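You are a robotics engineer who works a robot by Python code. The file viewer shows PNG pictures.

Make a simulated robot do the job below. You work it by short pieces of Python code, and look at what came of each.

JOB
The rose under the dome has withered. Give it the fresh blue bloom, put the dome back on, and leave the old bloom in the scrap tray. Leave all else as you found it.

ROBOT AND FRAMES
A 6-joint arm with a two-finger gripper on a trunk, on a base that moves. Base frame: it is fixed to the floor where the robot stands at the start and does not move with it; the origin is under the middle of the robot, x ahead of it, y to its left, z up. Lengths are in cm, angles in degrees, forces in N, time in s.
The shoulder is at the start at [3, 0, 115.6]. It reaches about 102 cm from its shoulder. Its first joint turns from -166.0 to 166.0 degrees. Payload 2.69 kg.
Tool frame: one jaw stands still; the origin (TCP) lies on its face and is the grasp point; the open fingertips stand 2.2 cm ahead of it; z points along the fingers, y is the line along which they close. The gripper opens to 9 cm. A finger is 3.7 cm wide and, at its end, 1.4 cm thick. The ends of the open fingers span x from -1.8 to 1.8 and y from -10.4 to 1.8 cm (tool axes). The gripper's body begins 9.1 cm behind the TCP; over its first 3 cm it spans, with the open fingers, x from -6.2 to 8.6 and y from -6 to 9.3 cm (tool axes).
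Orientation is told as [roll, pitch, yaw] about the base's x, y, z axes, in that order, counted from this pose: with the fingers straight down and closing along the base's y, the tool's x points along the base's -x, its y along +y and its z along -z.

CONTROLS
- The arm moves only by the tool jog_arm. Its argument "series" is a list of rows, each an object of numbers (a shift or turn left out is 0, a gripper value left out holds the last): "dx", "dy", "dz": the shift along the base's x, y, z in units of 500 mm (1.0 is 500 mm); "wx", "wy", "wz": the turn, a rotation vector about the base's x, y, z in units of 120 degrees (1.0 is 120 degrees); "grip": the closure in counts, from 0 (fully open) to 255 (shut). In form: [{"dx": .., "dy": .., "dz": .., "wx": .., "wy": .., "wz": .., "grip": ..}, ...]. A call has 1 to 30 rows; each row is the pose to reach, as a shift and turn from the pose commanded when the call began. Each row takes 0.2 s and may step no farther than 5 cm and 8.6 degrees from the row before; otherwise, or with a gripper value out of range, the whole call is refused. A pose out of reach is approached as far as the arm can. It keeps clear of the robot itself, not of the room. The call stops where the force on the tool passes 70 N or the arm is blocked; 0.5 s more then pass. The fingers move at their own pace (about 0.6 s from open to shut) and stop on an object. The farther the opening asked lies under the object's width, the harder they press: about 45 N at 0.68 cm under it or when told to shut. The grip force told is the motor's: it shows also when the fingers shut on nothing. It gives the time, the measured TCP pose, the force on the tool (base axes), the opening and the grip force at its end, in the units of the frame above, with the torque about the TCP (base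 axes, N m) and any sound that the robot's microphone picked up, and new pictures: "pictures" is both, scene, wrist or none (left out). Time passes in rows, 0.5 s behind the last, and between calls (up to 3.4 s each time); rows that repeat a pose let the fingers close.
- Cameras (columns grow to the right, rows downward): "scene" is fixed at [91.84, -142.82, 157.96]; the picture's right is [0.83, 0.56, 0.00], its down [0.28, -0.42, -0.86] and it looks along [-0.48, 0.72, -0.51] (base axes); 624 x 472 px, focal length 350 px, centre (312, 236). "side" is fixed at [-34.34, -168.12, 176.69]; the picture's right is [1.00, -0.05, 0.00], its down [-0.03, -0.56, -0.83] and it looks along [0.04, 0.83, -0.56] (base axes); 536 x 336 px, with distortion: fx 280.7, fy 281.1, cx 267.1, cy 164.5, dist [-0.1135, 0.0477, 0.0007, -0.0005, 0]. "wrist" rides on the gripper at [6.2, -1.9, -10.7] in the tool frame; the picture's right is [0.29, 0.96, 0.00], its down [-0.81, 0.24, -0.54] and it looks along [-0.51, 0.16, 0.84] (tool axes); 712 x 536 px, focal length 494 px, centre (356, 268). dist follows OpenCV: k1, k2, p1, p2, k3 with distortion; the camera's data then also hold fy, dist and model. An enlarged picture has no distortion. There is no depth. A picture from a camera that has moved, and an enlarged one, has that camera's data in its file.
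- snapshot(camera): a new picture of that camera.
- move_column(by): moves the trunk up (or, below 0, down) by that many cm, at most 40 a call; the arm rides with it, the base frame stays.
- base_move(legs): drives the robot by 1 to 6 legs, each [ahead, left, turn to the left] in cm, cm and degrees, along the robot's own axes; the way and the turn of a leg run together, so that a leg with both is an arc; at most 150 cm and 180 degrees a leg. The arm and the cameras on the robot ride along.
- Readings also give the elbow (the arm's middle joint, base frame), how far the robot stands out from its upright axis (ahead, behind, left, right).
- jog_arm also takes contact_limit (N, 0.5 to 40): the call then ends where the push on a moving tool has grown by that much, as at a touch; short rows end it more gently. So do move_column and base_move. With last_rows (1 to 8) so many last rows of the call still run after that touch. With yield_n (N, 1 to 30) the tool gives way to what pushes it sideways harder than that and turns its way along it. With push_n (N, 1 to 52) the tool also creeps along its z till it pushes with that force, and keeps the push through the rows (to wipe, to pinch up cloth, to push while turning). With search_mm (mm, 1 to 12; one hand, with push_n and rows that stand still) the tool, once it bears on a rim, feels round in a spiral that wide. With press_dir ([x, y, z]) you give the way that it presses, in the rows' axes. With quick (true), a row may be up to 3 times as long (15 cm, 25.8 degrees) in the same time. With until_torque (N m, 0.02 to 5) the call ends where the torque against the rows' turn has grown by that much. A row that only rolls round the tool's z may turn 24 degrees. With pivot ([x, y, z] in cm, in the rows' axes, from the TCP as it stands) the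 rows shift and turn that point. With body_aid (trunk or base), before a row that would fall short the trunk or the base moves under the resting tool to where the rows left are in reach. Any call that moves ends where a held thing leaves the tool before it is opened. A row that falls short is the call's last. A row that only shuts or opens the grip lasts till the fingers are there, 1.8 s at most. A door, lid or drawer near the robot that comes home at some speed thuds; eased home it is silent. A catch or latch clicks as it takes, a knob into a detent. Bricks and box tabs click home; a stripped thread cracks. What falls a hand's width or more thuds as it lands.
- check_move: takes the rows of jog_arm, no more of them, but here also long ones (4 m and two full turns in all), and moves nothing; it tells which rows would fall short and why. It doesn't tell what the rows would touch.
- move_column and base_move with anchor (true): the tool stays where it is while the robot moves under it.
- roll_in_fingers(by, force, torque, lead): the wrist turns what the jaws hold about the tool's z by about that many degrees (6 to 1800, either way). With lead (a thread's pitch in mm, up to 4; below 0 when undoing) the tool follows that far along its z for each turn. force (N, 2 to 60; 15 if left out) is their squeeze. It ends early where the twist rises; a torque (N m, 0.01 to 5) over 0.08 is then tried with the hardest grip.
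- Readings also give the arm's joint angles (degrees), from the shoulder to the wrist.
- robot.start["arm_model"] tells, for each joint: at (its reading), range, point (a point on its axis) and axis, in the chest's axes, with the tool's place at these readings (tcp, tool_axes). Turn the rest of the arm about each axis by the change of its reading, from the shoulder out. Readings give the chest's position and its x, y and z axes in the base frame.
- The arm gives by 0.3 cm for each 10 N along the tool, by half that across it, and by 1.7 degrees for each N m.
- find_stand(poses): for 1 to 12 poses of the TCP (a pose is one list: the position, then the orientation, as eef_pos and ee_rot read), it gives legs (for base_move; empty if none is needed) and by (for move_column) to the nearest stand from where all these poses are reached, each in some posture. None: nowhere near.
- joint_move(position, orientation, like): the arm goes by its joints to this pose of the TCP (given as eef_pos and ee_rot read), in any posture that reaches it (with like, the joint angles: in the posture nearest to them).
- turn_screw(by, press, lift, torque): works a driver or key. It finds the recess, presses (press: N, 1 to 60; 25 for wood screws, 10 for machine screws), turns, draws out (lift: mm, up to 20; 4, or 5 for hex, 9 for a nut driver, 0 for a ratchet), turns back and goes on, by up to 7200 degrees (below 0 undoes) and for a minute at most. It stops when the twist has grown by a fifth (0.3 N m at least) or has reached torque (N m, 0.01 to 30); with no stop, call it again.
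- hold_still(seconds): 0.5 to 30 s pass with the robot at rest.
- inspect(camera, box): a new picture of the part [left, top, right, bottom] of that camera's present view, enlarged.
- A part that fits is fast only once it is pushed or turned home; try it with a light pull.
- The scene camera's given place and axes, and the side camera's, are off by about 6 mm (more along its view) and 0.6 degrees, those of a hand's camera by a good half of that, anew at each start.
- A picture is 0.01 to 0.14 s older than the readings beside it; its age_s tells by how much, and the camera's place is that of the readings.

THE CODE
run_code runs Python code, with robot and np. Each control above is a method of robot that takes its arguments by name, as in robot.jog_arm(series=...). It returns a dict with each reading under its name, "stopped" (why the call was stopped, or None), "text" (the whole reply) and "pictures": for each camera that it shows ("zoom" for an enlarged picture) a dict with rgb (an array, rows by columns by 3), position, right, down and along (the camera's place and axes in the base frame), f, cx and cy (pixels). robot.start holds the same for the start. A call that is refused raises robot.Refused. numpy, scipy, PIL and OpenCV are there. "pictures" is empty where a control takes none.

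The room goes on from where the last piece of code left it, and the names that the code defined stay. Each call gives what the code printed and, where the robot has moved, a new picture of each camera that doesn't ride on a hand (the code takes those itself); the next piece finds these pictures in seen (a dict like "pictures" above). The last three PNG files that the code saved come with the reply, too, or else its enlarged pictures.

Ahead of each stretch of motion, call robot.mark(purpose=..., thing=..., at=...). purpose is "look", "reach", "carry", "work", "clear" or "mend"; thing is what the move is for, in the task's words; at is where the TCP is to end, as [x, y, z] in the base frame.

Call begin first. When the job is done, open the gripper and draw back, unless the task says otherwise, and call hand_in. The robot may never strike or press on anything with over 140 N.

Request:
begin()

```text
The code runs in /workdir/runs/start0.
time_s: 0.0
eef_pos: [49.68, 18.97, 111.12]
ee_rot: [-0.1, 0.0, -0.1]
ft_force: [0.0, 0.1, -0.2]
torque: [-0.03, 0.01, 0.01]
opening: 9.01
grasp_force: 0.0
joint angles: [-22.1, 18.7, 0.0, 105.3, 0.0, 55.8, 22.1]
elbow: [18.31, 6.31, 152.76]
trunk travel left (down, up): [-22.5, 31.5]
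robot x, y, heading: [-0.09, -0.21, -0.1]
stands out: [57.6, 27.0, 29.8, 27.0]
chest position: [0.22, 0.18, 115.59]
chest axes: [[1.0, 0.0, -0.0025], [0.0, 1.0, -0.0009], [0.0025, 0.0009, 1.0]]
at 0 s; pictures: scene, side
```

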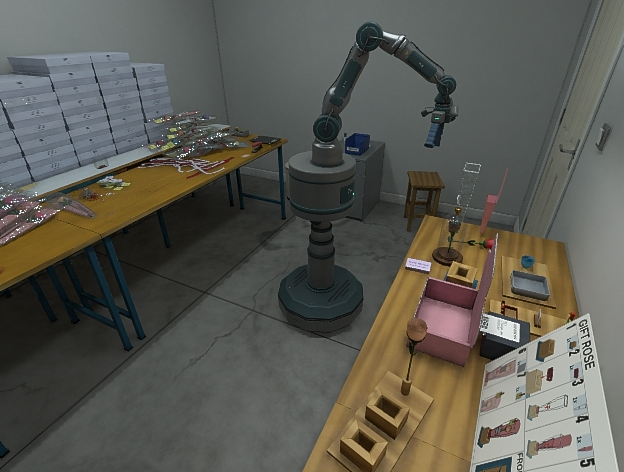

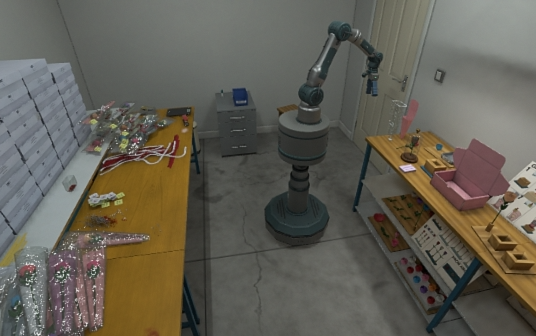

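```python
from PIL import Image
import json
def save(p,name,scale=1):
    im=Image.fromarray(np.asarray(p['rgb']).astype(np.uint8))
    if scale!=1: im=im.resize((int(im.width*scale),int(im.height*scale)),Image.LANCZOS)
    im.save(name)
print(robot.start.keys())
print(robot.start['arm_model'])
r=robot.inspect(camera='scene',box=[400,150,580,330]); print(r['text']); z1=r['pictures']['zoom']; save(z1,'z1.png')
r=robot.inspect(camera='side',box=[370,80,490,200]); z2=r['pictures']['zoom']; save(z2,'z2.png')
r=robot.snapshot(camera='wrist'); w0=r['pictures']['wrist']; save(w0,'w0.png')
print({k:v for k,v in w0.items() if k!='rgb'})
print({k:v for k,v in z1.items() if k!='rgb'}, z1['rgb'].shape)
```

```text
dict_keys(['stopped', 'text', 'time_s', 'eef_pos', 'ee_rot', 'ft_force', 'torque', 'opening', 'grasp_force', 'joint angles', 'elbow', 'trunk travel left (down, up)', 'robot x, y, heading', 'stands out', 'chest position', 'chest axes', 'pictures', 'arm_model'])
{'at': [-22.1, 18.74, 0.0, 105.33, -0.05, 55.85, 22.12], 'range': [[-164.0, 164.0], [-84.0, 118.0], [0.0, 0.0], [2.0, 147.0], [-164.0, 164.0], [-115.0, 115.0], [-172.0, 172.0]], 'point': [[2.75, -0.08, -17.24], [2.71, -0.1, 0.07], [6.3, 1.36, 11.61], [18.15, 6.18, 37.26], [29.41, 10.75, 33.85], [48.99, 18.7, 19.65], [49.02, 18.7, 12.65]], 'axis': [[0.0025, 0.0009, -1.0], [-0.3762, 0.9265, -0.0002], [0.0, 0.0, 0.0], [-0.3762, 0.9265, -0.0002], [0.7689, 0.3121, -0.558], [-0.3766, 0.9264, -0.0009], [0.0041, 0.0008, -1.0]], 'slides': [False, False, False, False, False, False, False], 'tcp': [49.08, 18.71, -4.15], 'tool_axes': [[-1.0, -0.0001, -0.0041], [-0.0001, 1.0, 0.0007], [0.0041, 0.0008, -1.0]]}
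2.62 times; it has an f, cx and cy of its own
{'position': array([ 43.53,  16.94, 121.74]), 'right': array([-2.877e-01,  9.577e-01, -8.000e-04]), 'down': array([0.8095, 0.2436, 0.5342]), 'along': array([ 0.5118,  0.1531, -0.8454]), 'f': 493.5, 'cx': 356.0, 'cy': 268.0, 'age_s': 0.089}
{'position': array([  91.84, -142.82,  157.96]), 'right': array([0.8294, 0.5587, 0.    ]), 'down': array([ 0.283 , -0.42  , -0.8623]), 'along': array([-0.4817,  0.7151, -0.5065]), 'f': 916.8, 'cx': -154.8, 'cy': 225.5, 'age_s': 0.119} (472, 624, 3)
at 0 s; pictures: z1.png, z2.png, w0.png
```

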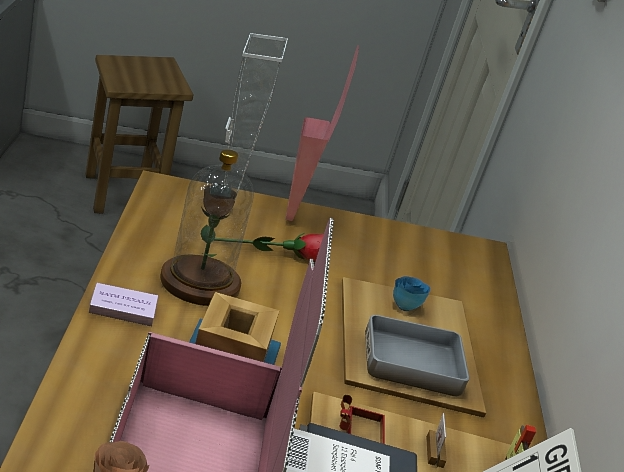

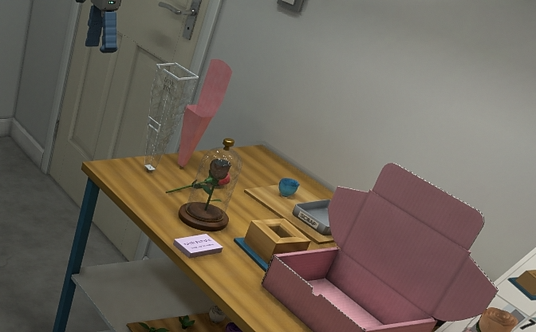

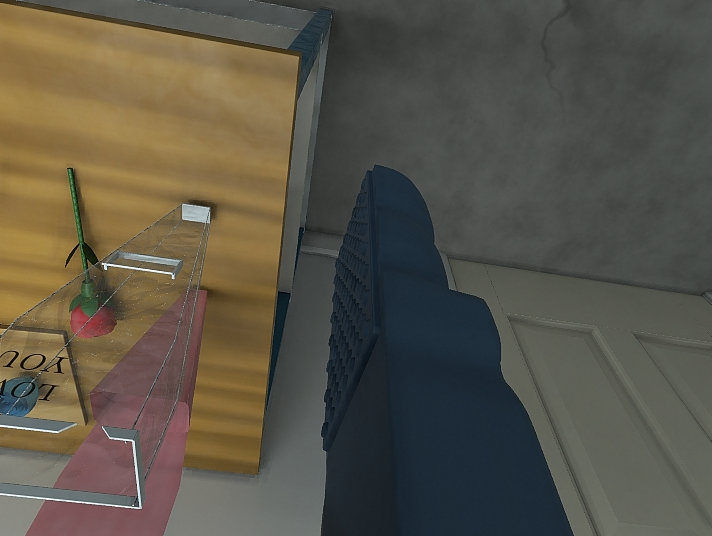

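```python
Z={}
def zoom(cam,box,name,scale=1.5):
    r=robot.inspect(camera=cam,box=box); p=r['pictures']['zoom']; Z[name]=p; save(p,name+'.png',scale); return p
zoom('scene',[412,195,492,275],'s_dome',2)
zoom('side',[385,120,445,170],'d_dome',2)
zoom('scene',[490,240,570,320],'s_tray',2)
```

```text
at 0 s; pictures: s_dome.png, d_dome.png, s_tray.png
```

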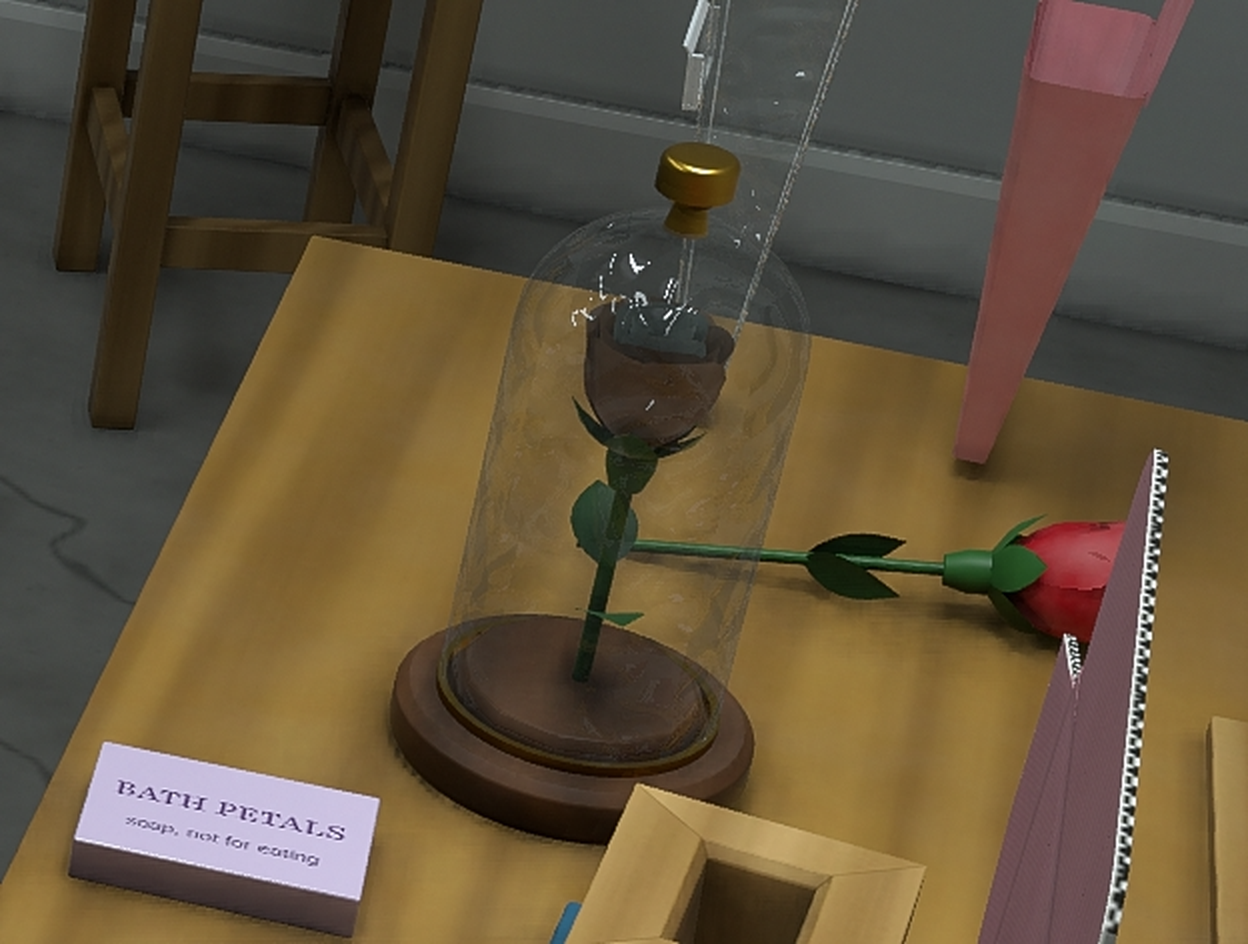

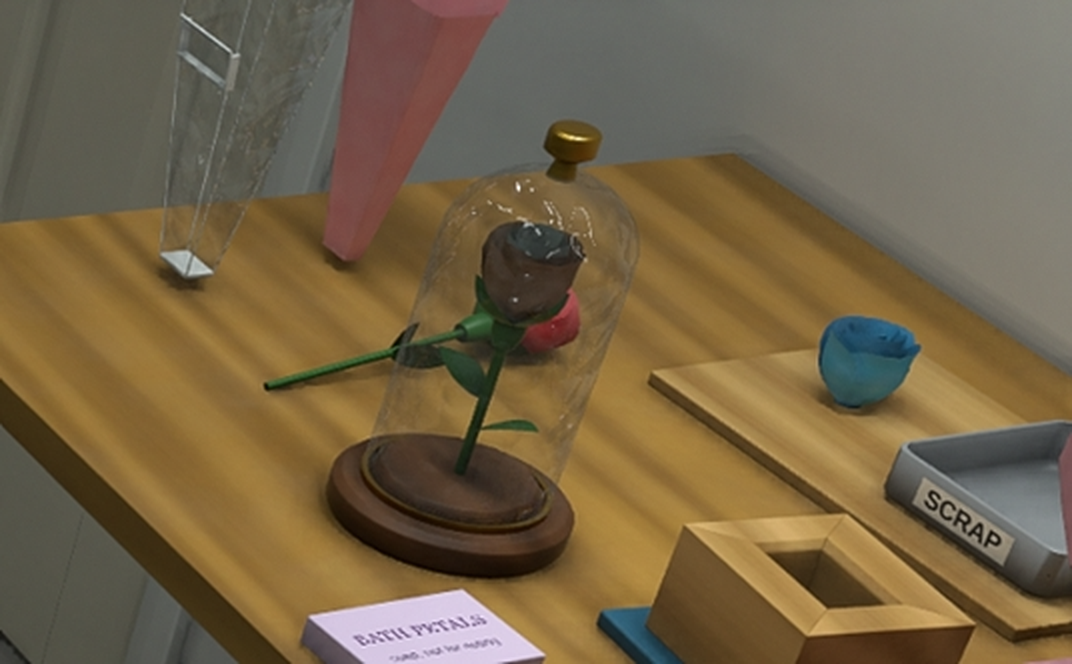

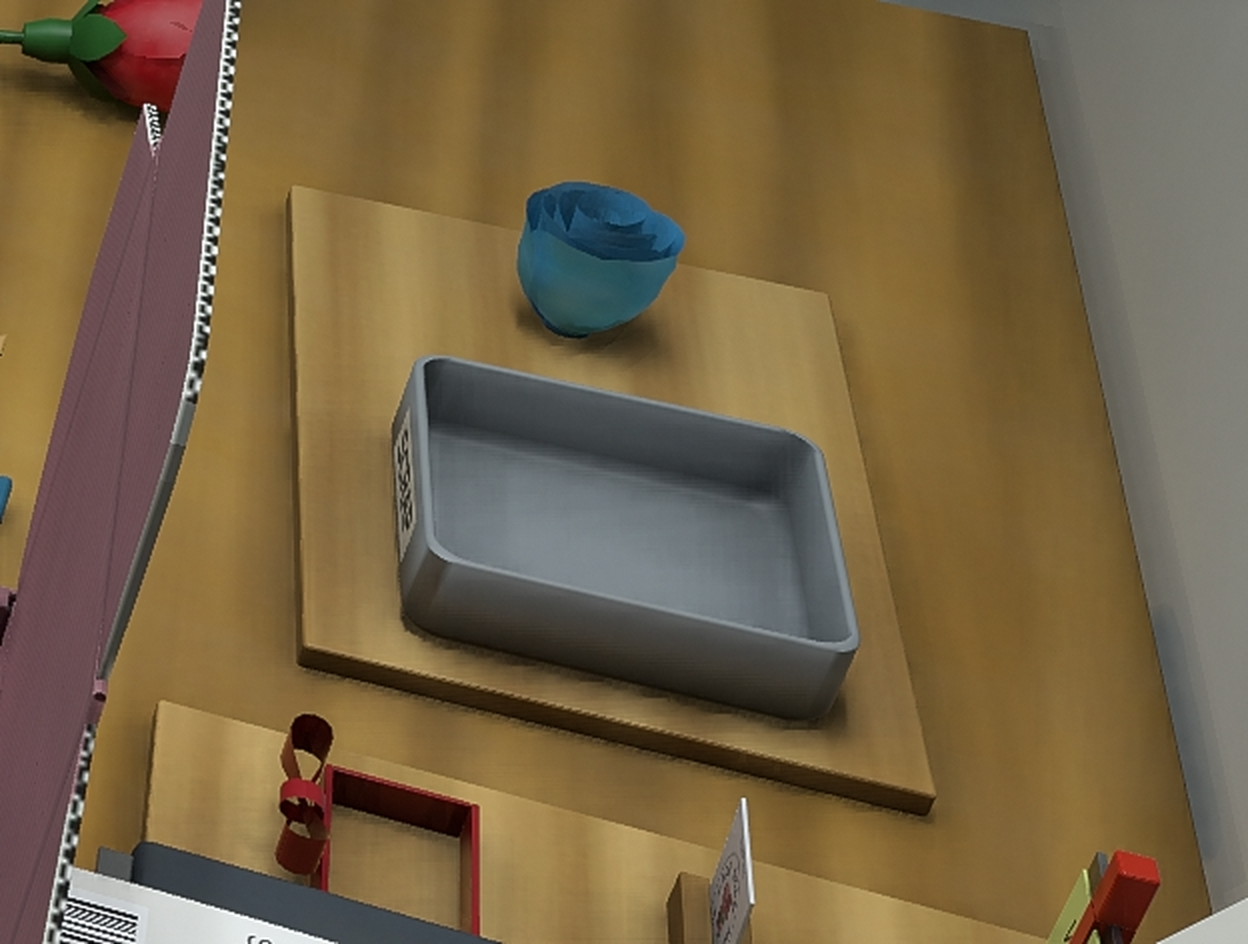

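```python
zoom('scene',[470,310,624,472],'s_poster',2)
zoom('side',[360,180,480,320],'d_shelf',2)
zoom('scene',[320,260,520,472],'s_rest',2)
```

```text
at 0 s; pictures: s_poster.png, d_shelf.png, s_rest.png
```

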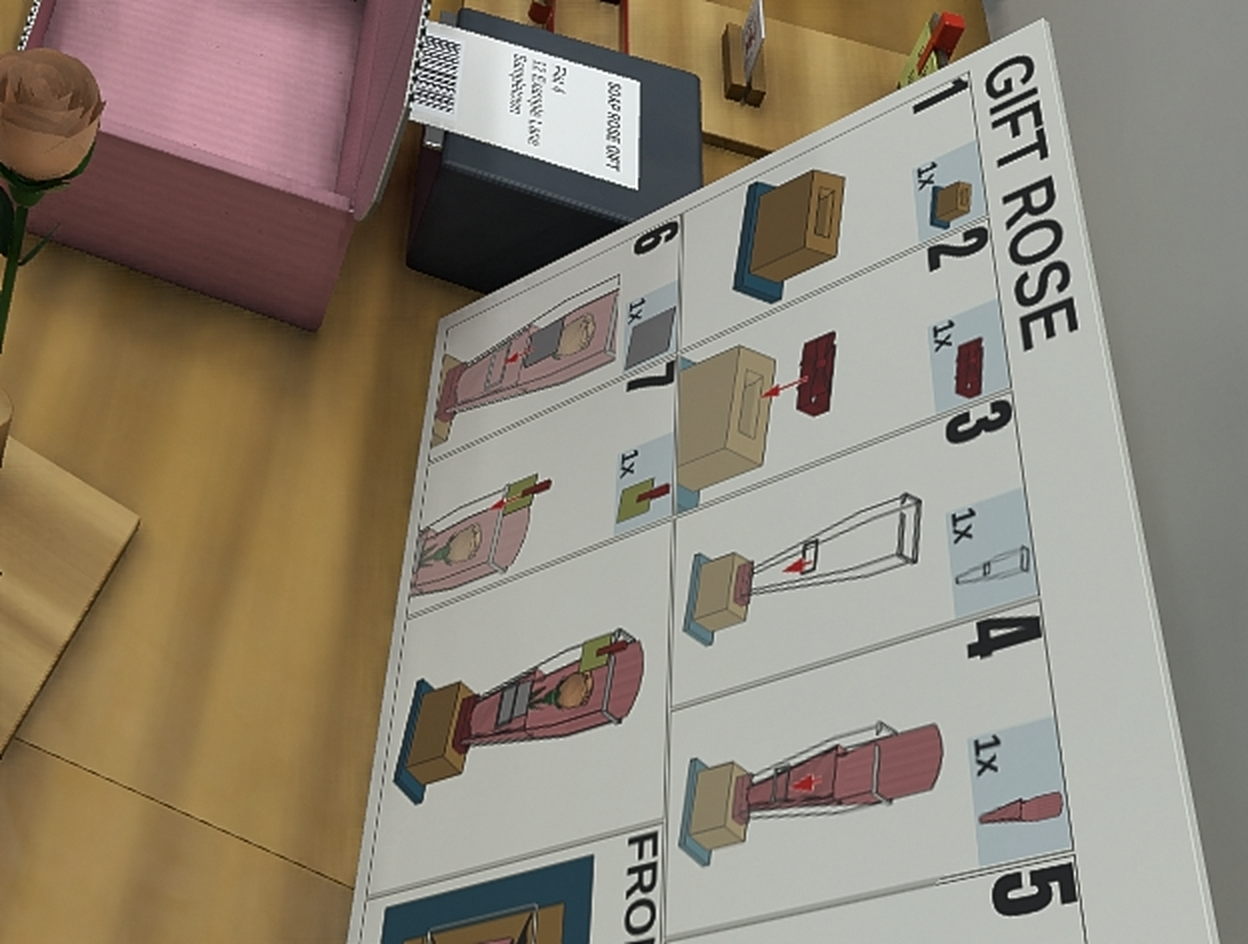

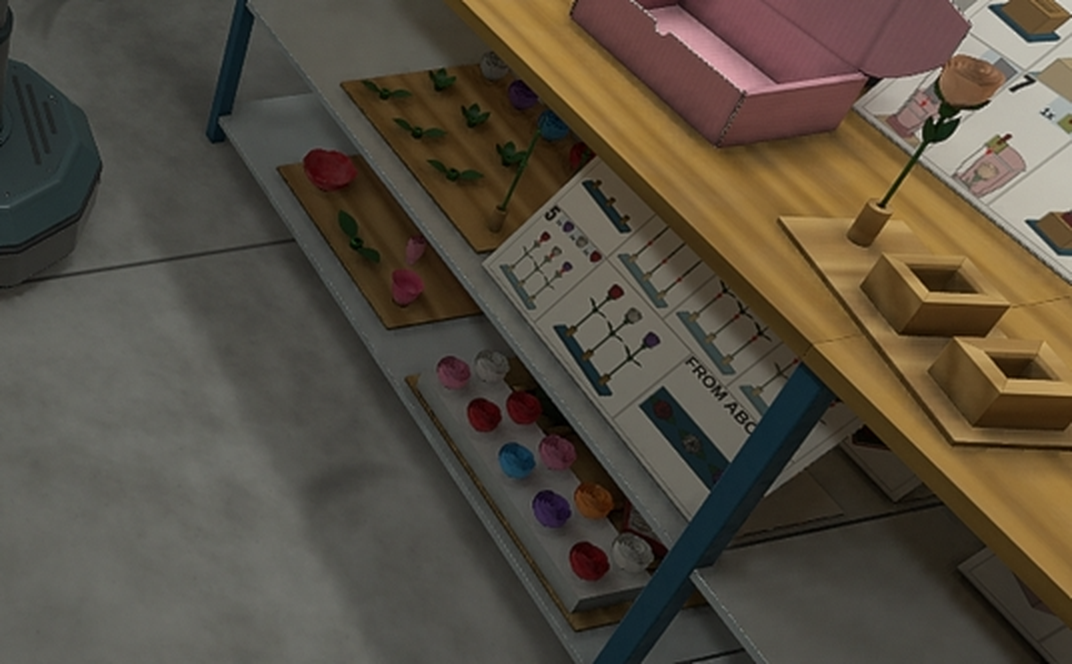

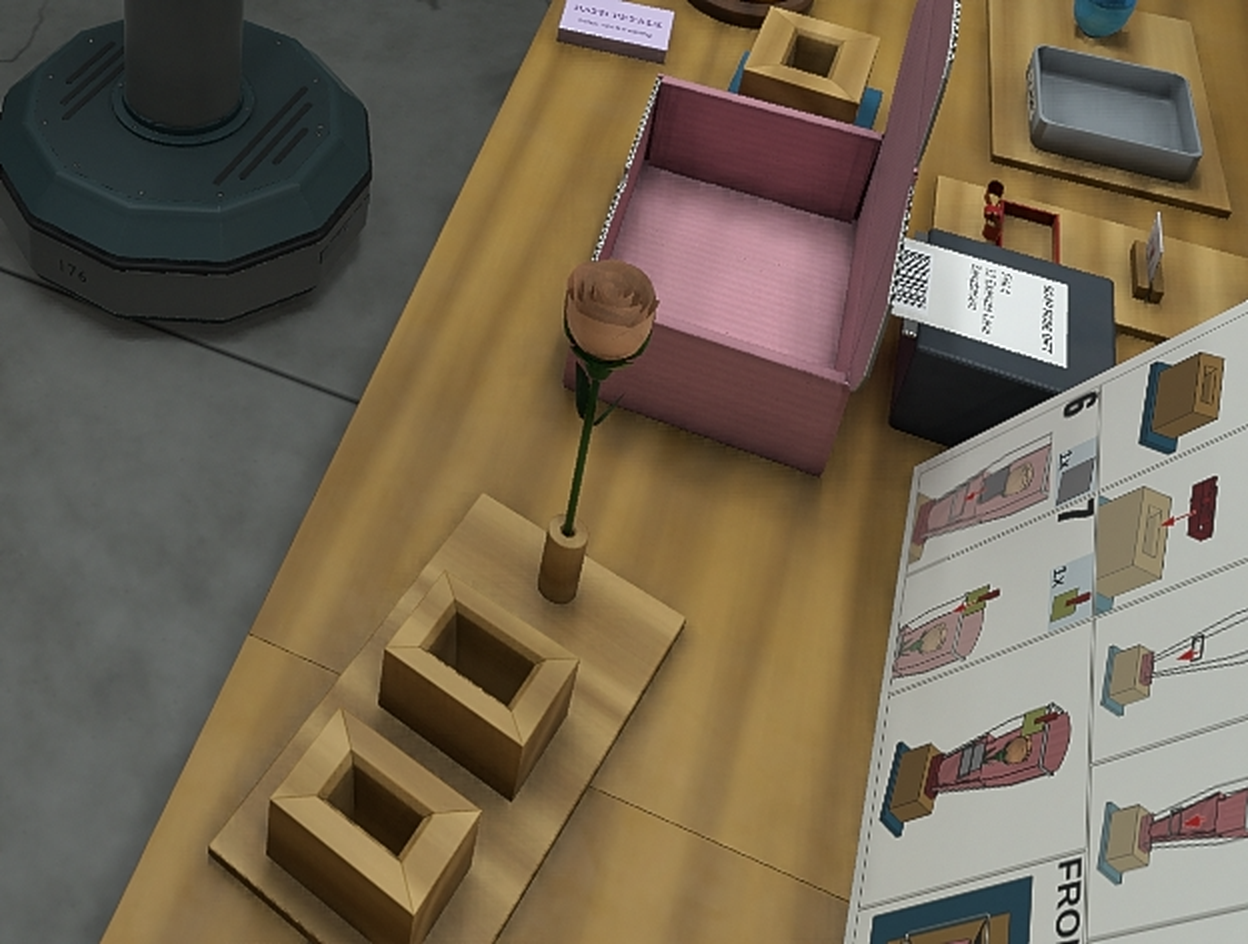

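```python
def ray(p,u,v):
    d=p['along']+p['right']*(u-p['cx'])/p['f']+p['down']*(v-p['cy'])/p.get('fy',p['f'])
    return np.array(p['position'],float), d/np.linalg.norm(d)
def tri(*obs):
    A=np.zeros((3,3));b=np.zeros(3);R=[]
    for p,u,v in obs:
        o,d=ray(p,u,v);M=np.eye(3)-np.outer(d,d);A+=M;b+=M@o;R.append((o,M))
    x=np.linalg.solve(A,b)
    return x,[round(float(np.linalg.norm(M@(x-o))),2) for o,M in R]
def onz(p,u,v,z):
    o,d=ray(p,u,v);return o+d*(z-o[2])/d[2]
def proj(p,X):
    X=np.asarray(X,float)-p['position'];zz=X@p['along']
    return np.array([p['cx']+p['f']*(X@p['right'])/zz,p['cy']+p.get('fy',p['f'])*(X@p['down'])/zz]).T
np.set_printoptions(precision=2,suppress=True)
def h(n,u,v,s=2): return (Z[n],(u+.5)/s-.5,(v+.5)/s-.5)
print('knob top',tri(h('s_dome',699,158),h('d_dome',575,130)))
print('stem foot',tri(h('s_dome',581,678),h('d_dome',461,470)))
print('old bloom top',tri(h('s_dome',662,325),h('d_dome',537,240)))
print('calyx bottom',tri(h('s_dome',627,490),h('d_dome',503,347)))
print('blue top',tri(h('s_tray',607,215),h('d_dome',873,335)))
print('blue foot',tri(h('s_tray',577,328),h('d_dome',850,403)))
print('board corner',tri(h('s_tray',292,186),h('d_dome',652,372)))
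print('tray corner',tri(h('s_tray',423,360),h('d_dome',905,445)))
print('pink foot',tri(h('s_dome',971,460),h('d_dome',340,255)))
print('red stem end',tri((w0,70,169),h('d_dome',267,386)))
print('clear foot',tri((w0,196,212),h('d_dome',186,264)))
print('table corner',tri((w0,301,53),h('s_dome',312,237)))
print('table corner2',tri((w0,259,473),h('s_tray',1028,32),h('d_dome',735,154)))
for n in Z: print(n,{k:v for k,v in Z[n].items() if k!='rgb'},Z[n]['rgb'].shape)
```

```text
knob top (array([ 71.08, -14.79,  98.67]), [1.98, 1.98])
stem foot (array([ 71.21, -14.65,  78.89]), [1.97, 1.97])
old bloom top (array([ 71.12, -14.65,  92.54]), [2.03, 2.03])
calyx bottom (array([ 71.25, -14.63,  86.33]), [2.02, 2.02])
blue top (array([98.38, -5.09, 80.84]), [2.12, 2.12])
blue foot (array([98.74, -4.97, 76.42]), [2.1, 2.1])
board corner (array([89.49, -1.34, 76.56]), [2.13, 2.13])
tray corner (array([ 94.7 , -14.75,  79.63]), [1.87, 1.87])
pink foot (array([78.7 , 13.37, 76.26]), [2.19, 2.19])
red stem end (array([67.23, -4.28, 76.04]), [0.97, 0.97])
clear foot (array([67.83,  8.06, 76.82]), [1.02, 1.02])
table corner (array([51.75, 14.87, 79.9 ]), [0.83, 0.83])
table corner2 (array([108.8 ,  22.41,  77.25]), [0.83, 2.91, 2.35])
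s_dome {'position': array([  91.84, -142.82,  157.96]), 'right': array([0.83, 0.56, 0.  ]), 'down': array([ 0.28, -0.42, -0.86]), 'along': array([-0.48,  0.72, -0.51]), 'f': 2062.8, 'cx': -514.0, 'cy': 241.9, 'age_s': 0.119} (472, 624, 3)
d_dome {'position': array([ -34.34, -168.12,  176.69]), 'right': array([ 1.  , -0.05,  0.  ]), 'down': array([-0.03, -0.56, -0.83]), 'along': array([ 0.04,  0.83, -0.56]), 'f': 1786.7, 'cx': -707.1, 'cy': 296.0, 'age_s': 0.112} (332, 536, 3)
s_tray {'position': array([  91.84, -142.82,  157.96]), 'right': array([0.83, 0.56, 0.  ]), 'down': array([ 0.28, -0.42, -0.86]), 'along': array([-0.48,  0.72, -0.51]), 'f': 2062.8, 'cx': -974.2, 'cy': -23.6, 'age_s': 0.119} (472, 624, 3)
s_poster {'position': array([  91.84, -142.82,  157.96]), 'right': array([0.83, 0.56, 0.  ]), 'down': array([ 0.28, -0.42, -0.86]), 'along': array([-0.48,  0.72, -0.51]), 'f': 1018.7, 'cx': -285.0, 'cy': -215.6, 'age_s': 0.119} (472, 624, 3)
d_shelf {'position': array([ -34.34, -168.12,  176.69]), 'right': array([ 1.  , -0.05,  0.  ]), 'down': array([-0.03, -0.56, -0.83]), 'along': array([ 0.04,  0.83, -0.56]), 'f': 619.6, 'cx': -87.7, 'cy': -34.7, 'age_s': 0.112} (332, 536, 3)
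s_rest {'position': array([  91.84, -142.82,  157.96]), 'right': array([0.83, 0.56, 0.  ]), 'down': array([ 0.28, -0.42, -0.86]), 'along': array([-0.48,  0.72, -0.51]), 'f': 778.4, 'cx': 71.5, 'cy': -53.4, 'age_s': 0.119} (472, 624, 3)
at 0 s; pictures: none, as the robot has not moved
```

```python
zoom('scene',[400,85,480,160],'s_grip',2)
zoom('side',[345,50,405,105],'d_grip',2)
zoom('scene',[430,150,530,240],'s_sleeve',2)
```

```text
at 0 s; pictures: s_grip.png, d_grip.png, s_sleeve.png
```

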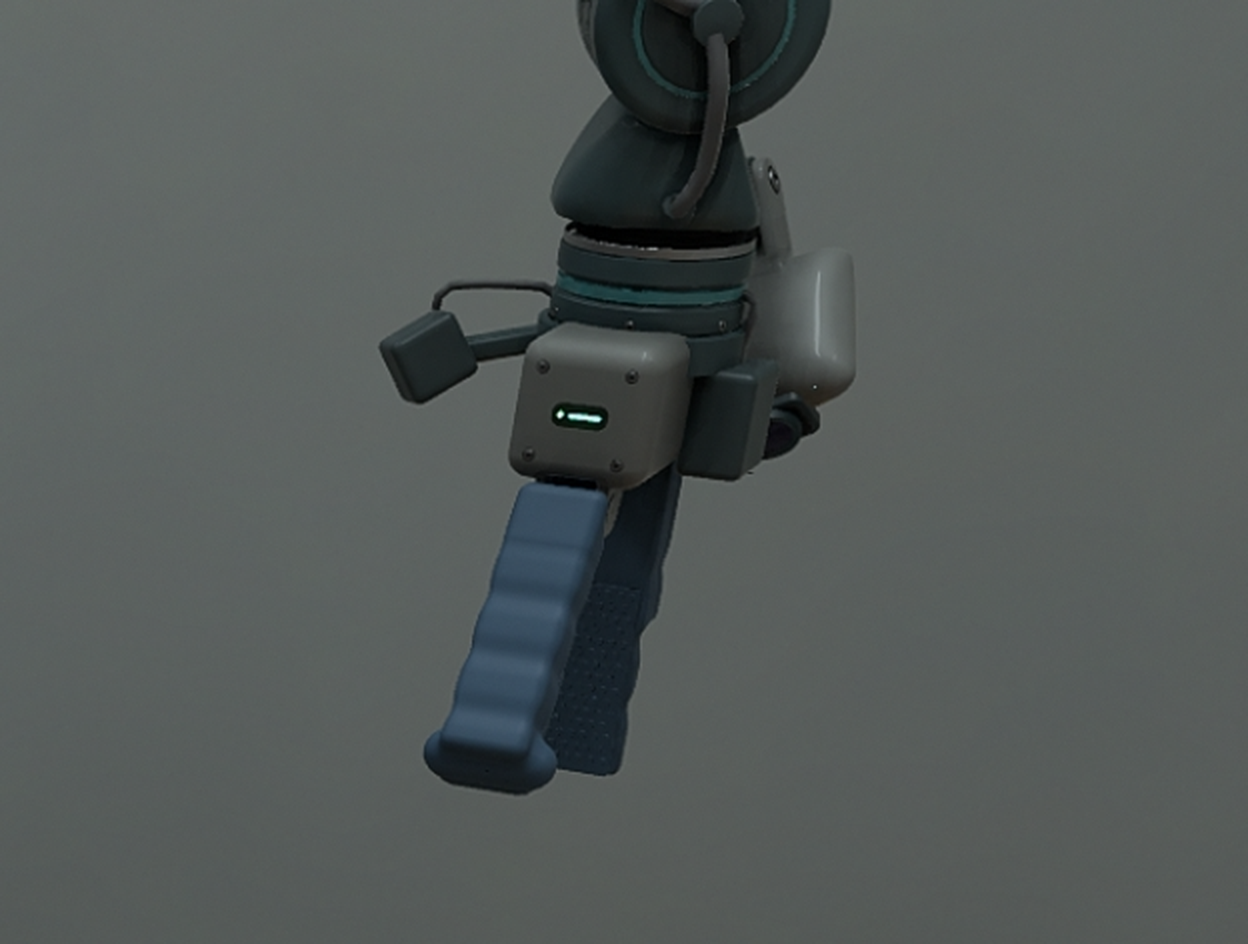

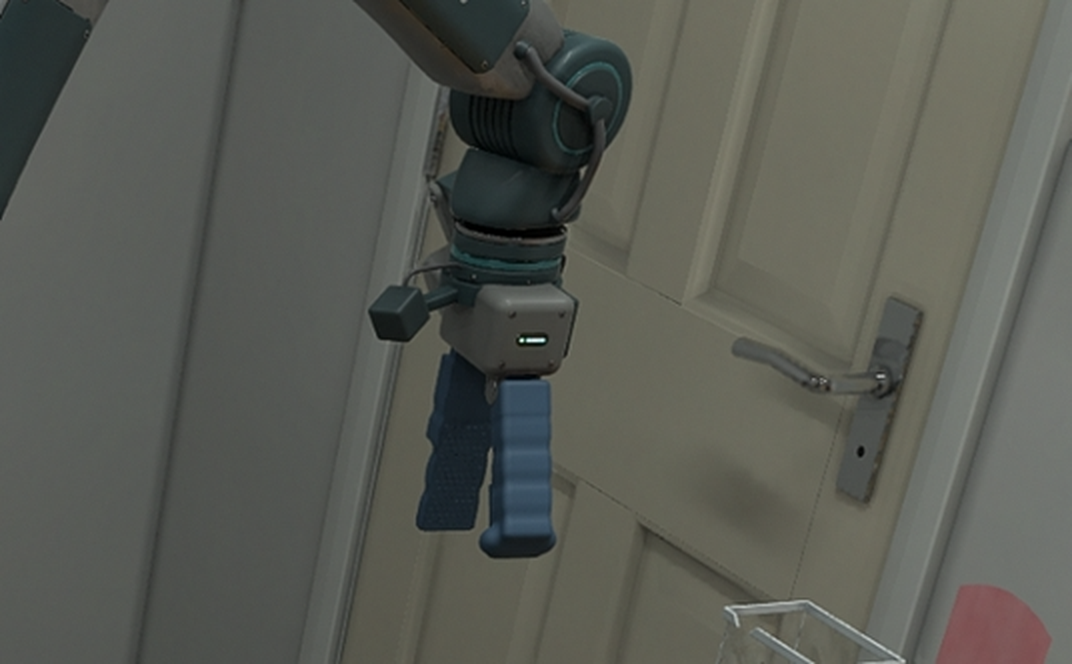

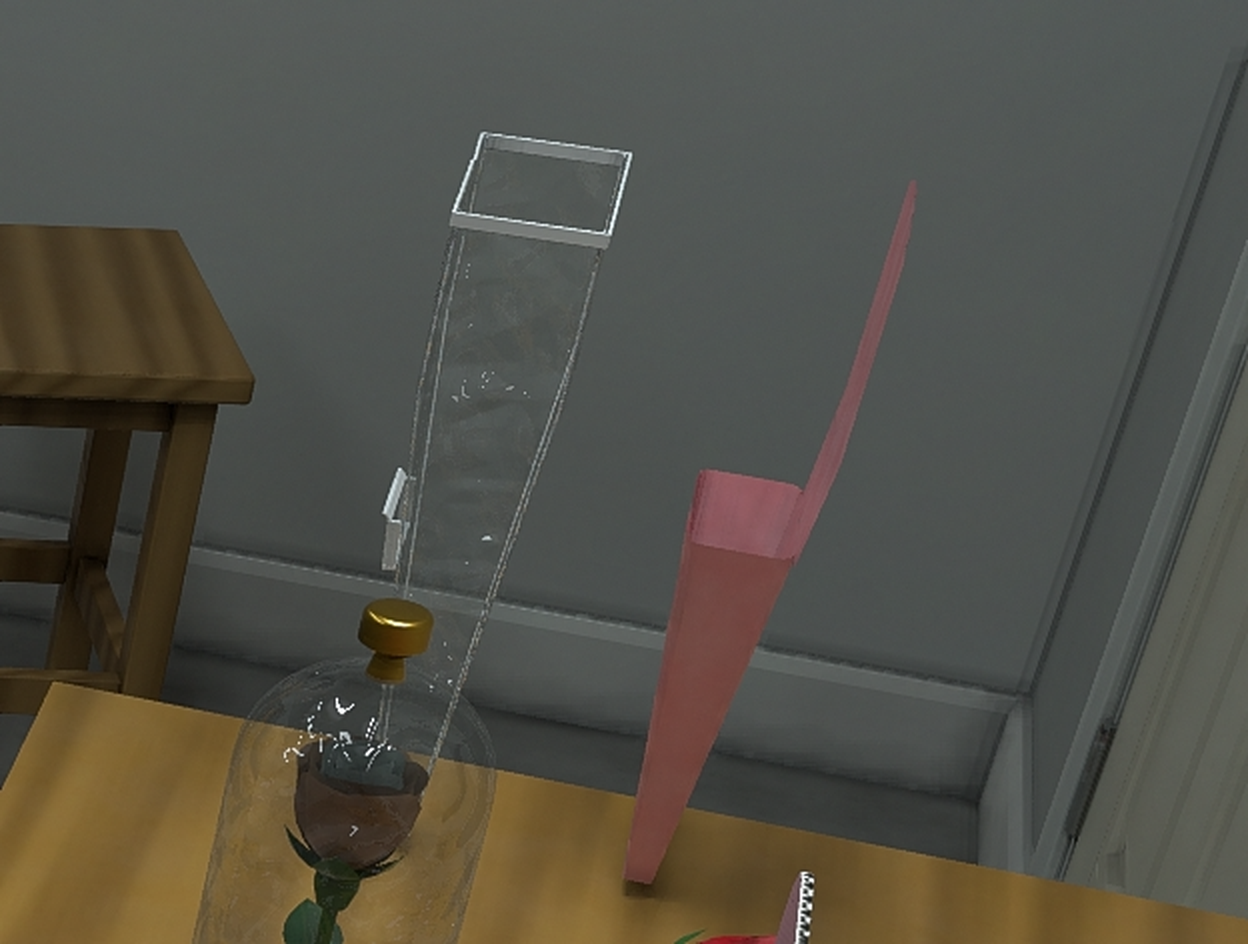

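```python
zoom('wrist',[0,130,300,356],'w_a',1.5)
zoom('wrist',[0,310,300,536],'w_b',1.5)
zoom('side',[360,85,440,150],'d_sleeve',2)
for uv in [(427,215),(304,472),(565,241),(577,310)]:
    print(uv,onz(robot.start['pictures']['scene'],*uv,76))
```

```text
(427, 215) [51.13 23.75 76.  ]
(304, 472) [  68.53 -111.29   76.  ]
(565, 241) [111.2   33.07  76.  ]
(577, 310) [116.45 -17.96  76.  ]
at 0 s; pictures: w_a.png, w_b.png, d_sleeve.png
```

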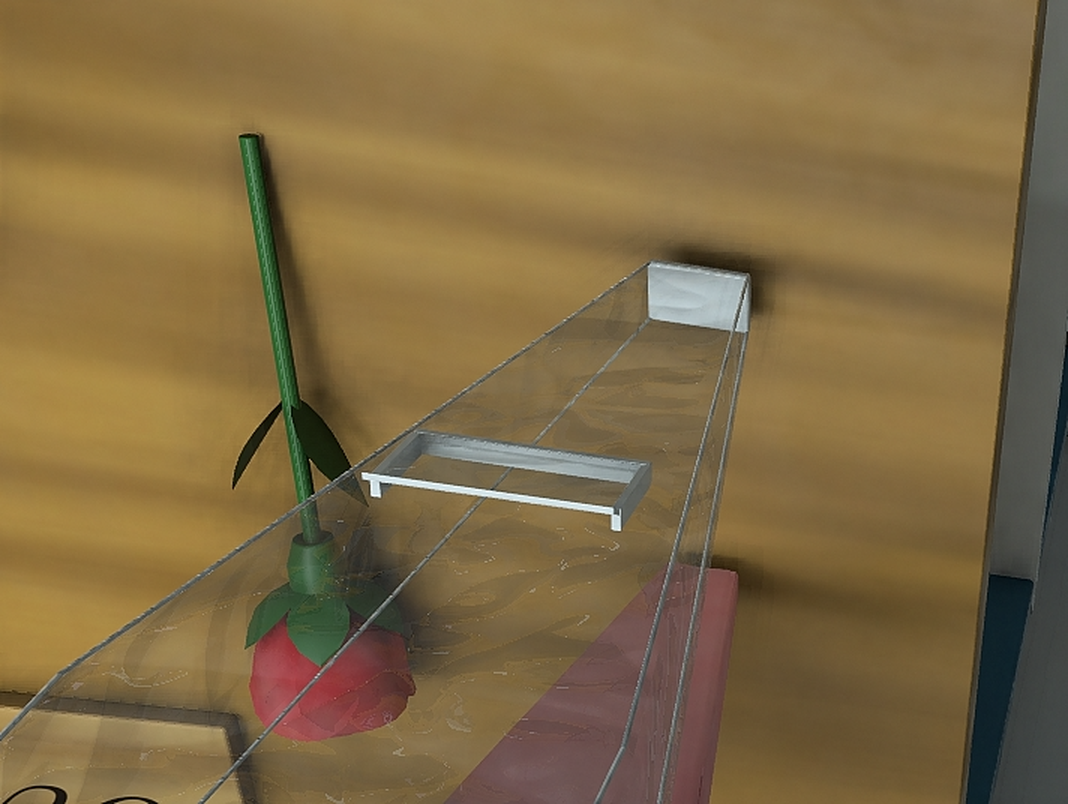

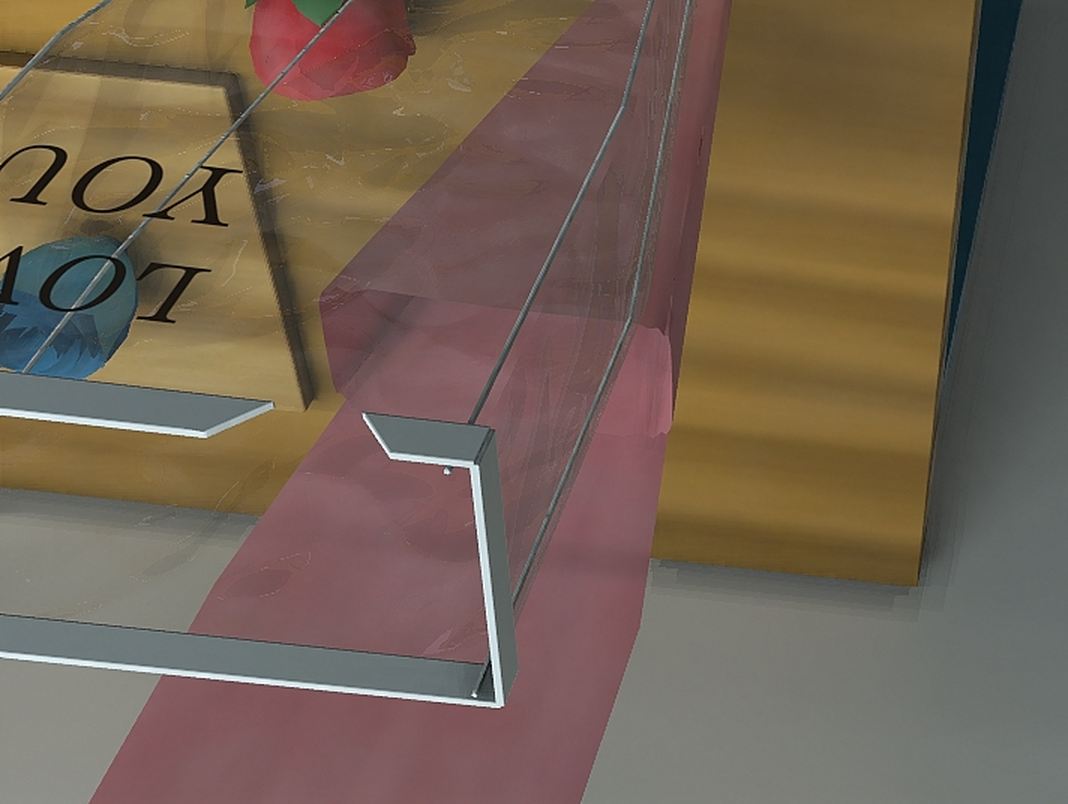

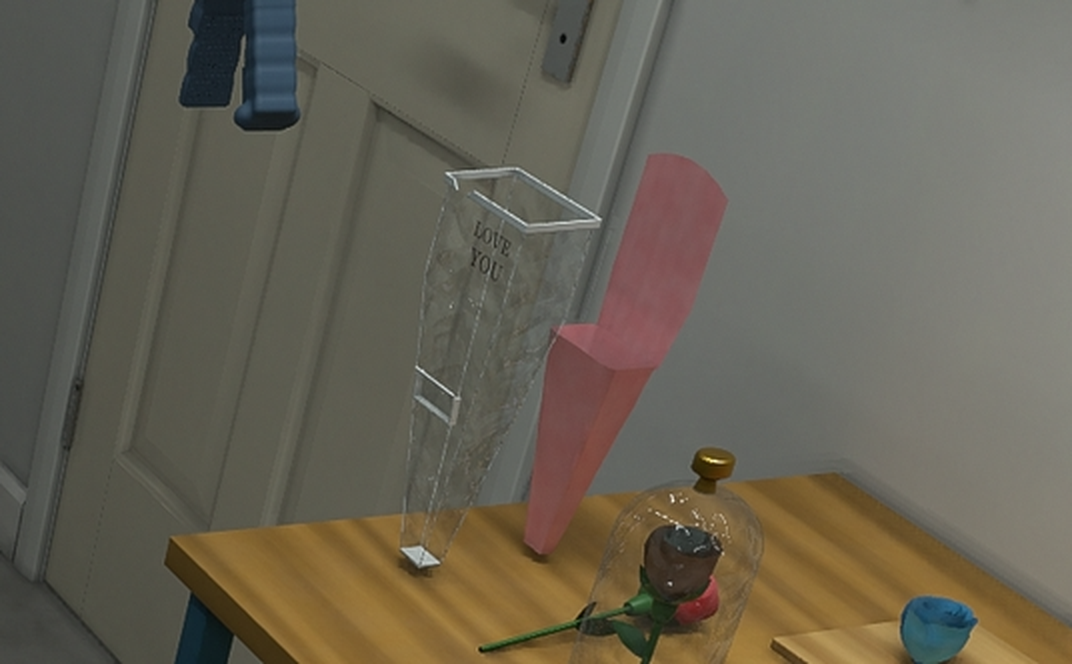

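```python
from scipy.optimize import least_squares
from scipy.spatial.transform import Rotation as Rot
Z['w0']=w0
def camof(n): return {'s':'scene','d':'side','w':'wrist'}[n[0]]
def O(n,u,v,s=None):
    if s is None: s=2 if n[0]!='w' else (1 if n=='w0' else 1.5)
    return (n,(u+.5)/s-.5,(v+.5)/s-.5)
PTS={
'tabFL':[O('w0',301,53),O('s_dome',312,237),O('d_sleeve',170,537)],
'tabBL':[O('w_b',919,585),O('s_tray',1028,32),O('d_sleeve',838,473)],
'slFL':[O('w_b',474,464),O('s_sleeve',481,132),O('d_sleeve',446,174)],
'slBL':[O('w_b',502,706),O('s_sleeve',632,153),O('d_sleeve',517,168)],
'slFR':[O('s_sleeve',452,212),O('d_sleeve',527,226)],
'slBR':[O('s_sleeve',611,235),O('d_sleeve',601,218)],
'redend':[O('w_a',249,136),O('d_dome',267,386)],
'boardFL':[O('w_b',224,87),O('s_tray',292,186),O('d_dome',652,372)],
'boardBL':[O('w_b',305,410),O('s_tray',828,294)],
'boardFR':[O('s_tray',299,648),O('d_dome',1016,630)],
'knob':[O('s_dome',699,158),O('d_dome',575,130)],
'stemfoot':[O('s_dome',581,678),O('d_dome',461,470)],
'calyxbot':[O('s_dome',627,490),O('d_dome',503,347)],
'oldtop':[O('s_dome',662,325),O('d_dome',537,240)],
'bluetop':[O('s_tray',607,215),O('d_dome',873,335)],
'bluefoot':[O('s_tray',577,328),O('d_dome',850,403)],
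'soapBR':[O('s_dome',380,799),O('d_dome',462,590)],
'soapBL':[O('s_dome',104,742),O('d_dome',309,615)],
'blockFL':[O('s_dome',638,785),O('d_dome',685,524)],
'blockBL':[O('s_dome',925,866),O('d_dome',846,514)],
'led':[O('s_grip',579,416),O('d_grip',533,340)],
'camcube':[O('s_grip',429,357),O('d_grip',399,313)],
'tipR':[O('s_grip',620,775),O('d_grip',474,530)],
'pinktop':[O('s_sleeve',912,190),O('d_sleeve',695,165)],
}
def Rtool(rpy): return Rot.from_euler('xyz',rpy,degrees=True).as_matrix()@np.diag([-1,1,-1.])
R0=Rtool(robot.start['ee_rot']);P0=np.array(robot.start['eef_pos'])
def corr(p,c,cam):
    q=dict(p)
    if cam=='wrist':
        B=np.array([p['right'],p['down'],p['along']]).T
        dR=B@Rot.from_rotvec(np.radians(c[3:6])).as_matrix()@B.T; dp=B@c[:3]
    else:
        dR=Rot.from_rotvec(np.radians(c[3:6])).as_matrix(); dp=c[:3]
    q['position']=p['position']+dp
    for k in('right','down','along'): q[k]=dR@p[k]
    return q
CI={'scene':0,'side':1,'wrist':2}
def BA(PTS,extra=None,bad=()):
    names=list(PTS)
    x0=np.concatenate([np.zeros(18)]+[tri(*[(Z[n],u,v) for n,u,v in PTS[k]])[0] for k in names])
    def res(x):
        C=x[:18].reshape(3,6);X=dict(zip(names,x[18:].reshape(-1,3)));r=[]
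        r+=list(C[0]/([.7]*3+[.6]*3))+list(C[1]/([.7]*3+[.6]*3))+list(C[2]/([.35]*3+[.35]*3))
        for k in names:
            for n,u,v in PTS[k]:
                cam=camof(n);q=corr(Z[n],C[CI[cam]],cam)
                dist=np.linalg.norm(X[k]-q['position'])
                sig=(0.12 if cam!='wrist' else 0.05)*(5 if k in bad else 1)
                r+=list((proj(q,X[k])-[u,v])/q['f']*dist/sig)
        if extra: r+=list(extra(X,C))
        return np.array(r)
    s=least_squares(res,x0,loss='soft_l1',f_scale=2)
    C=s.x[:18].reshape(3,6);X=dict(zip(names,s.x[18:].reshape(-1,3)))
    return C,X,s
def extra(X,C):
    r=[(X['tabFL'][2]-X['tabBL'][2])/.1,(X['boardFL'][2]-X['boardBL'][2])/.1,(X['boardFL'][2]-X['boardFR'][2])/.1]
    r+=list((X['knob'][:2]-X['stemfoot'][:2])/.15)
    t=R0.T@(X['tipR']-P0); r+=list((t-[-1.3,0,2.2])/[.4,.2,.2])
    t=R0.T@(X['led']-P0); r+=[t[0]/.2]
    t=R0.T@(X['camcube']-P0); r+=list((t-[6.9,-2.1,-11.8])/.7)
    return r
C,X,s=BA(PTS,extra,bad=('pinktop','oldtop','bluetop','bluefoot'))
print(C,s.cost)
for k in X:
    e=[np.round((proj(corr(Z[n],C[CI[camof(n)]],camof(n)),X[k])-[u,v]),1).tolist() for n,u,v in PTS[k]]
    print(k,X[k],e)
for k in('tipR','led','camcube'): print(k,R0.T@(X[k]-P0))
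```

```text
[[-0.31 -0.38 -0.71 -0.98  0.02  0.08]
 [ 0.47 -0.08  0.24  0.36  0.14 -0.45]
 [-0.03 -0.01  0.34  0.1  -0.13 -0.13]] 7.095975212805036
tabFL [51.7  14.29 76.23] [[-0.1, 0.1], [0.0, -0.5], [-0.4, 0.2]]
tabBL [109.52  21.57  76.24] [[-0.1, -0.2], [0.7, -0.4], [-0.2, 0.0]]
slFL [ 65.2   12.39 106.12] [[-0.1, -0.3], [0.2, 0.2], [0.0, -0.3]]
slBL [ 70.77  13.11 106.1 ] [[0.2, 0.3], [-0.7, 0.1], [0.2, 0.2]]
slFR [ 66.46   2.53 106.09] [[-0.0, 0.1], [0.0, -0.1]]
slBR [ 72.09   3.4  106.1 ] [[0.2, -0.8], [-0.0, 0.4]]
redend [67.93 -4.45 76.6 ] [[0.1, -0.2], [0.4, -0.2]]
boardFL [89.12 -5.16 77.12] [[0.0, -0.1], [0.1, 0.0], [0.1, -0.1]]
boardBL [104.66  -2.49  77.11] [[0.0, 0.2], [-0.8, 0.6]]
boardFR [ 93.44 -30.62  77.12] [[0.2, -0.6], [-0.0, 0.4]]
knob [ 71.13 -17.9   98.76] [[0.1, 0.1], [0.2, 0.0]]
stemfoot [ 71.19 -17.92  79.34] [[0.1, -0.7], [-0.2, 0.4]]
calyxbot [ 71.25 -17.83  86.64] [[-0.1, 0.3], [0.0, -0.2]]
oldtop [ 71.15 -17.79  92.73] [[-0.2, 0.6], [0.0, -0.4]]
bluetop [97.83 -8.92 81.35] [[-0.3, 1.1], [0.0, -0.7]]
bluefoot [98.16 -8.85 77.03] [[-0.2, 0.7], [0.0, -0.4]]
soapBR [ 67.36 -26.47  77.88] [[-0.2, 0.5], [-0.0, -0.3]]
soapBL [ 58.67 -28.35  77.98] [[0.0, -0.1], [0.0, 0.1]]
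blockFL [ 75.35 -29.34  83.28] [[-0.1, 0.3], [-0.0, -0.1]]
blockBL [ 83.59 -28.97  83.3 ] [[-0.2, 0.5], [-0.0, -0.3]]
led [ 49.51  12.56 122.69] [[0.4, 0.1], [0.1, -0.0]]
camcube [ 42.89  16.7  123.17] [[0.2, -0.4], [-0.1, 0.3]]
tipR [ 51.31  19.01 109.02] [[-0.5, 1.1], [0.0, -0.4]]
pinktop [ 81.19   9.02 107.76] [[-0.4, 1.7], [0.1, -0.9]]
tipR [-1.63  0.05  2.1 ]
led [  0.16  -6.43 -11.56]
camcube [  6.79  -2.31 -12.05]
at 0 s; pictures: none, as the robot has not moved
```

```python
import cv2
def cz(n): return corr(Z[n],C[CI[camof(n)]],camof(n))
zoom('scene',[385,190,585,340],'s_all',1)
def topmap(p,z,name,xr=(45,120),yr=(-55,25),s=12):
    xs=np.arange(xr[1],xr[0],-1/s);ys=np.arange(yr[1],yr[0],-1/s)
    XX,YY=np.meshgrid(xs,ys,indexing='ij')
    P=np.stack([XX.ravel(),YY.ravel(),np.full(XX.size,z)],1)
    uv=proj(p,P).astype(np.float32)
    im=cv2.remap(np.ascontiguousarray(p['rgb']).astype(np.uint8),uv[:,0].reshape(XX.shape),uv[:,1].reshape(XX.shape),cv2.INTER_CUBIC)
    for x in range(int(np.ceil(xr[0]/10))*10,xr[1],10):
        r=int((xr[1]-x)*s);cv2.line(im,(0,r),(im.shape[1],r),(255,255,255),1);cv2.putText(im,str(x),(2,r-2),0,.5,(255,255,0),1)
    for y in range(int(np.ceil(yr[0]/10))*10,yr[1],10):
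        c=int((yr[1]-y)*s);cv2.line(im,(c,0),(c,im.shape[0]),(255,255,255),1);cv2.putText(im,str(y),(c+2,12),0,.5,(255,255,0),1)
    Image.fromarray(im).save(name)
topmap(cz('s_all'),76.23,'top.png')
def P(n,u,v,z):
    _,a,b=O(n,u,v);return onz(cz(n),a,b,z)
def width(n,u1,v1,u2,v2,X):
    q=cz(n);d=(np.array(X)-q['position'])@q['along']
    _,a,b=O(n,u1,v1);_,c,e=O(n,u2,v2)
    # angular width
    d1=ray(q,a,b)[1];d2=ray(q,c,e)[1]
    return np.arccos(d1@d2)*np.linalg.norm(np.array(X)-q['position'])
print('knob d',width('s_dome',657,172,740,181,X['knob']),width('d_dome',546,138,601,146,X['knob']))
print('dome d',width('s_dome',483,470,781,505,[71.2,-17.9,86]))
print('base d',width('s_dome',392,700,754,745,[71.2,-17.9,77]))
print('old d',width('s_dome',585,350,730,365,[71.2,-17.9,91]),width('d_dome',482,252,583,266,[71.2,-17.9,91]))
print('blue d',width('s_tray',519,245,682,262,X['bluetop']),width('d_dome',820,345,918,357,X['bluetop']))
for uv in [(423,360),(808,432),(857,648),(433,555)]: print('tray',P('s_tray',*uv,80.2))
print(tri((cz('s_tray'),*O('s_tray',423,360)[1:]),(cz('d_dome'),*O('d_dome',905,445)[1:])))
zoom('side',[415,120,510,210],'d_box',2)
zoom('scene',[440,220,540,330],'s_box',2)
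```

```text
knob d 2.413044472768895 2.3878602196179934
dome d 9.121141894049837
base d 11.50643717190566
old d 4.344031930545387 4.488291685159245
blue d 4.422133433220764 4.499978021982526
tray [ 94.21 -18.5   80.2 ]
tray [104.29 -16.15  80.2 ]
tray [106.28 -26.53  80.2 ]
tray [ 95.87 -28.55  80.2 ]
(array([ 94.21, -18.34,  80.19]), [0.07, 0.07])
at 0 s; pictures: top.png, d_box.png, s_box.png
```

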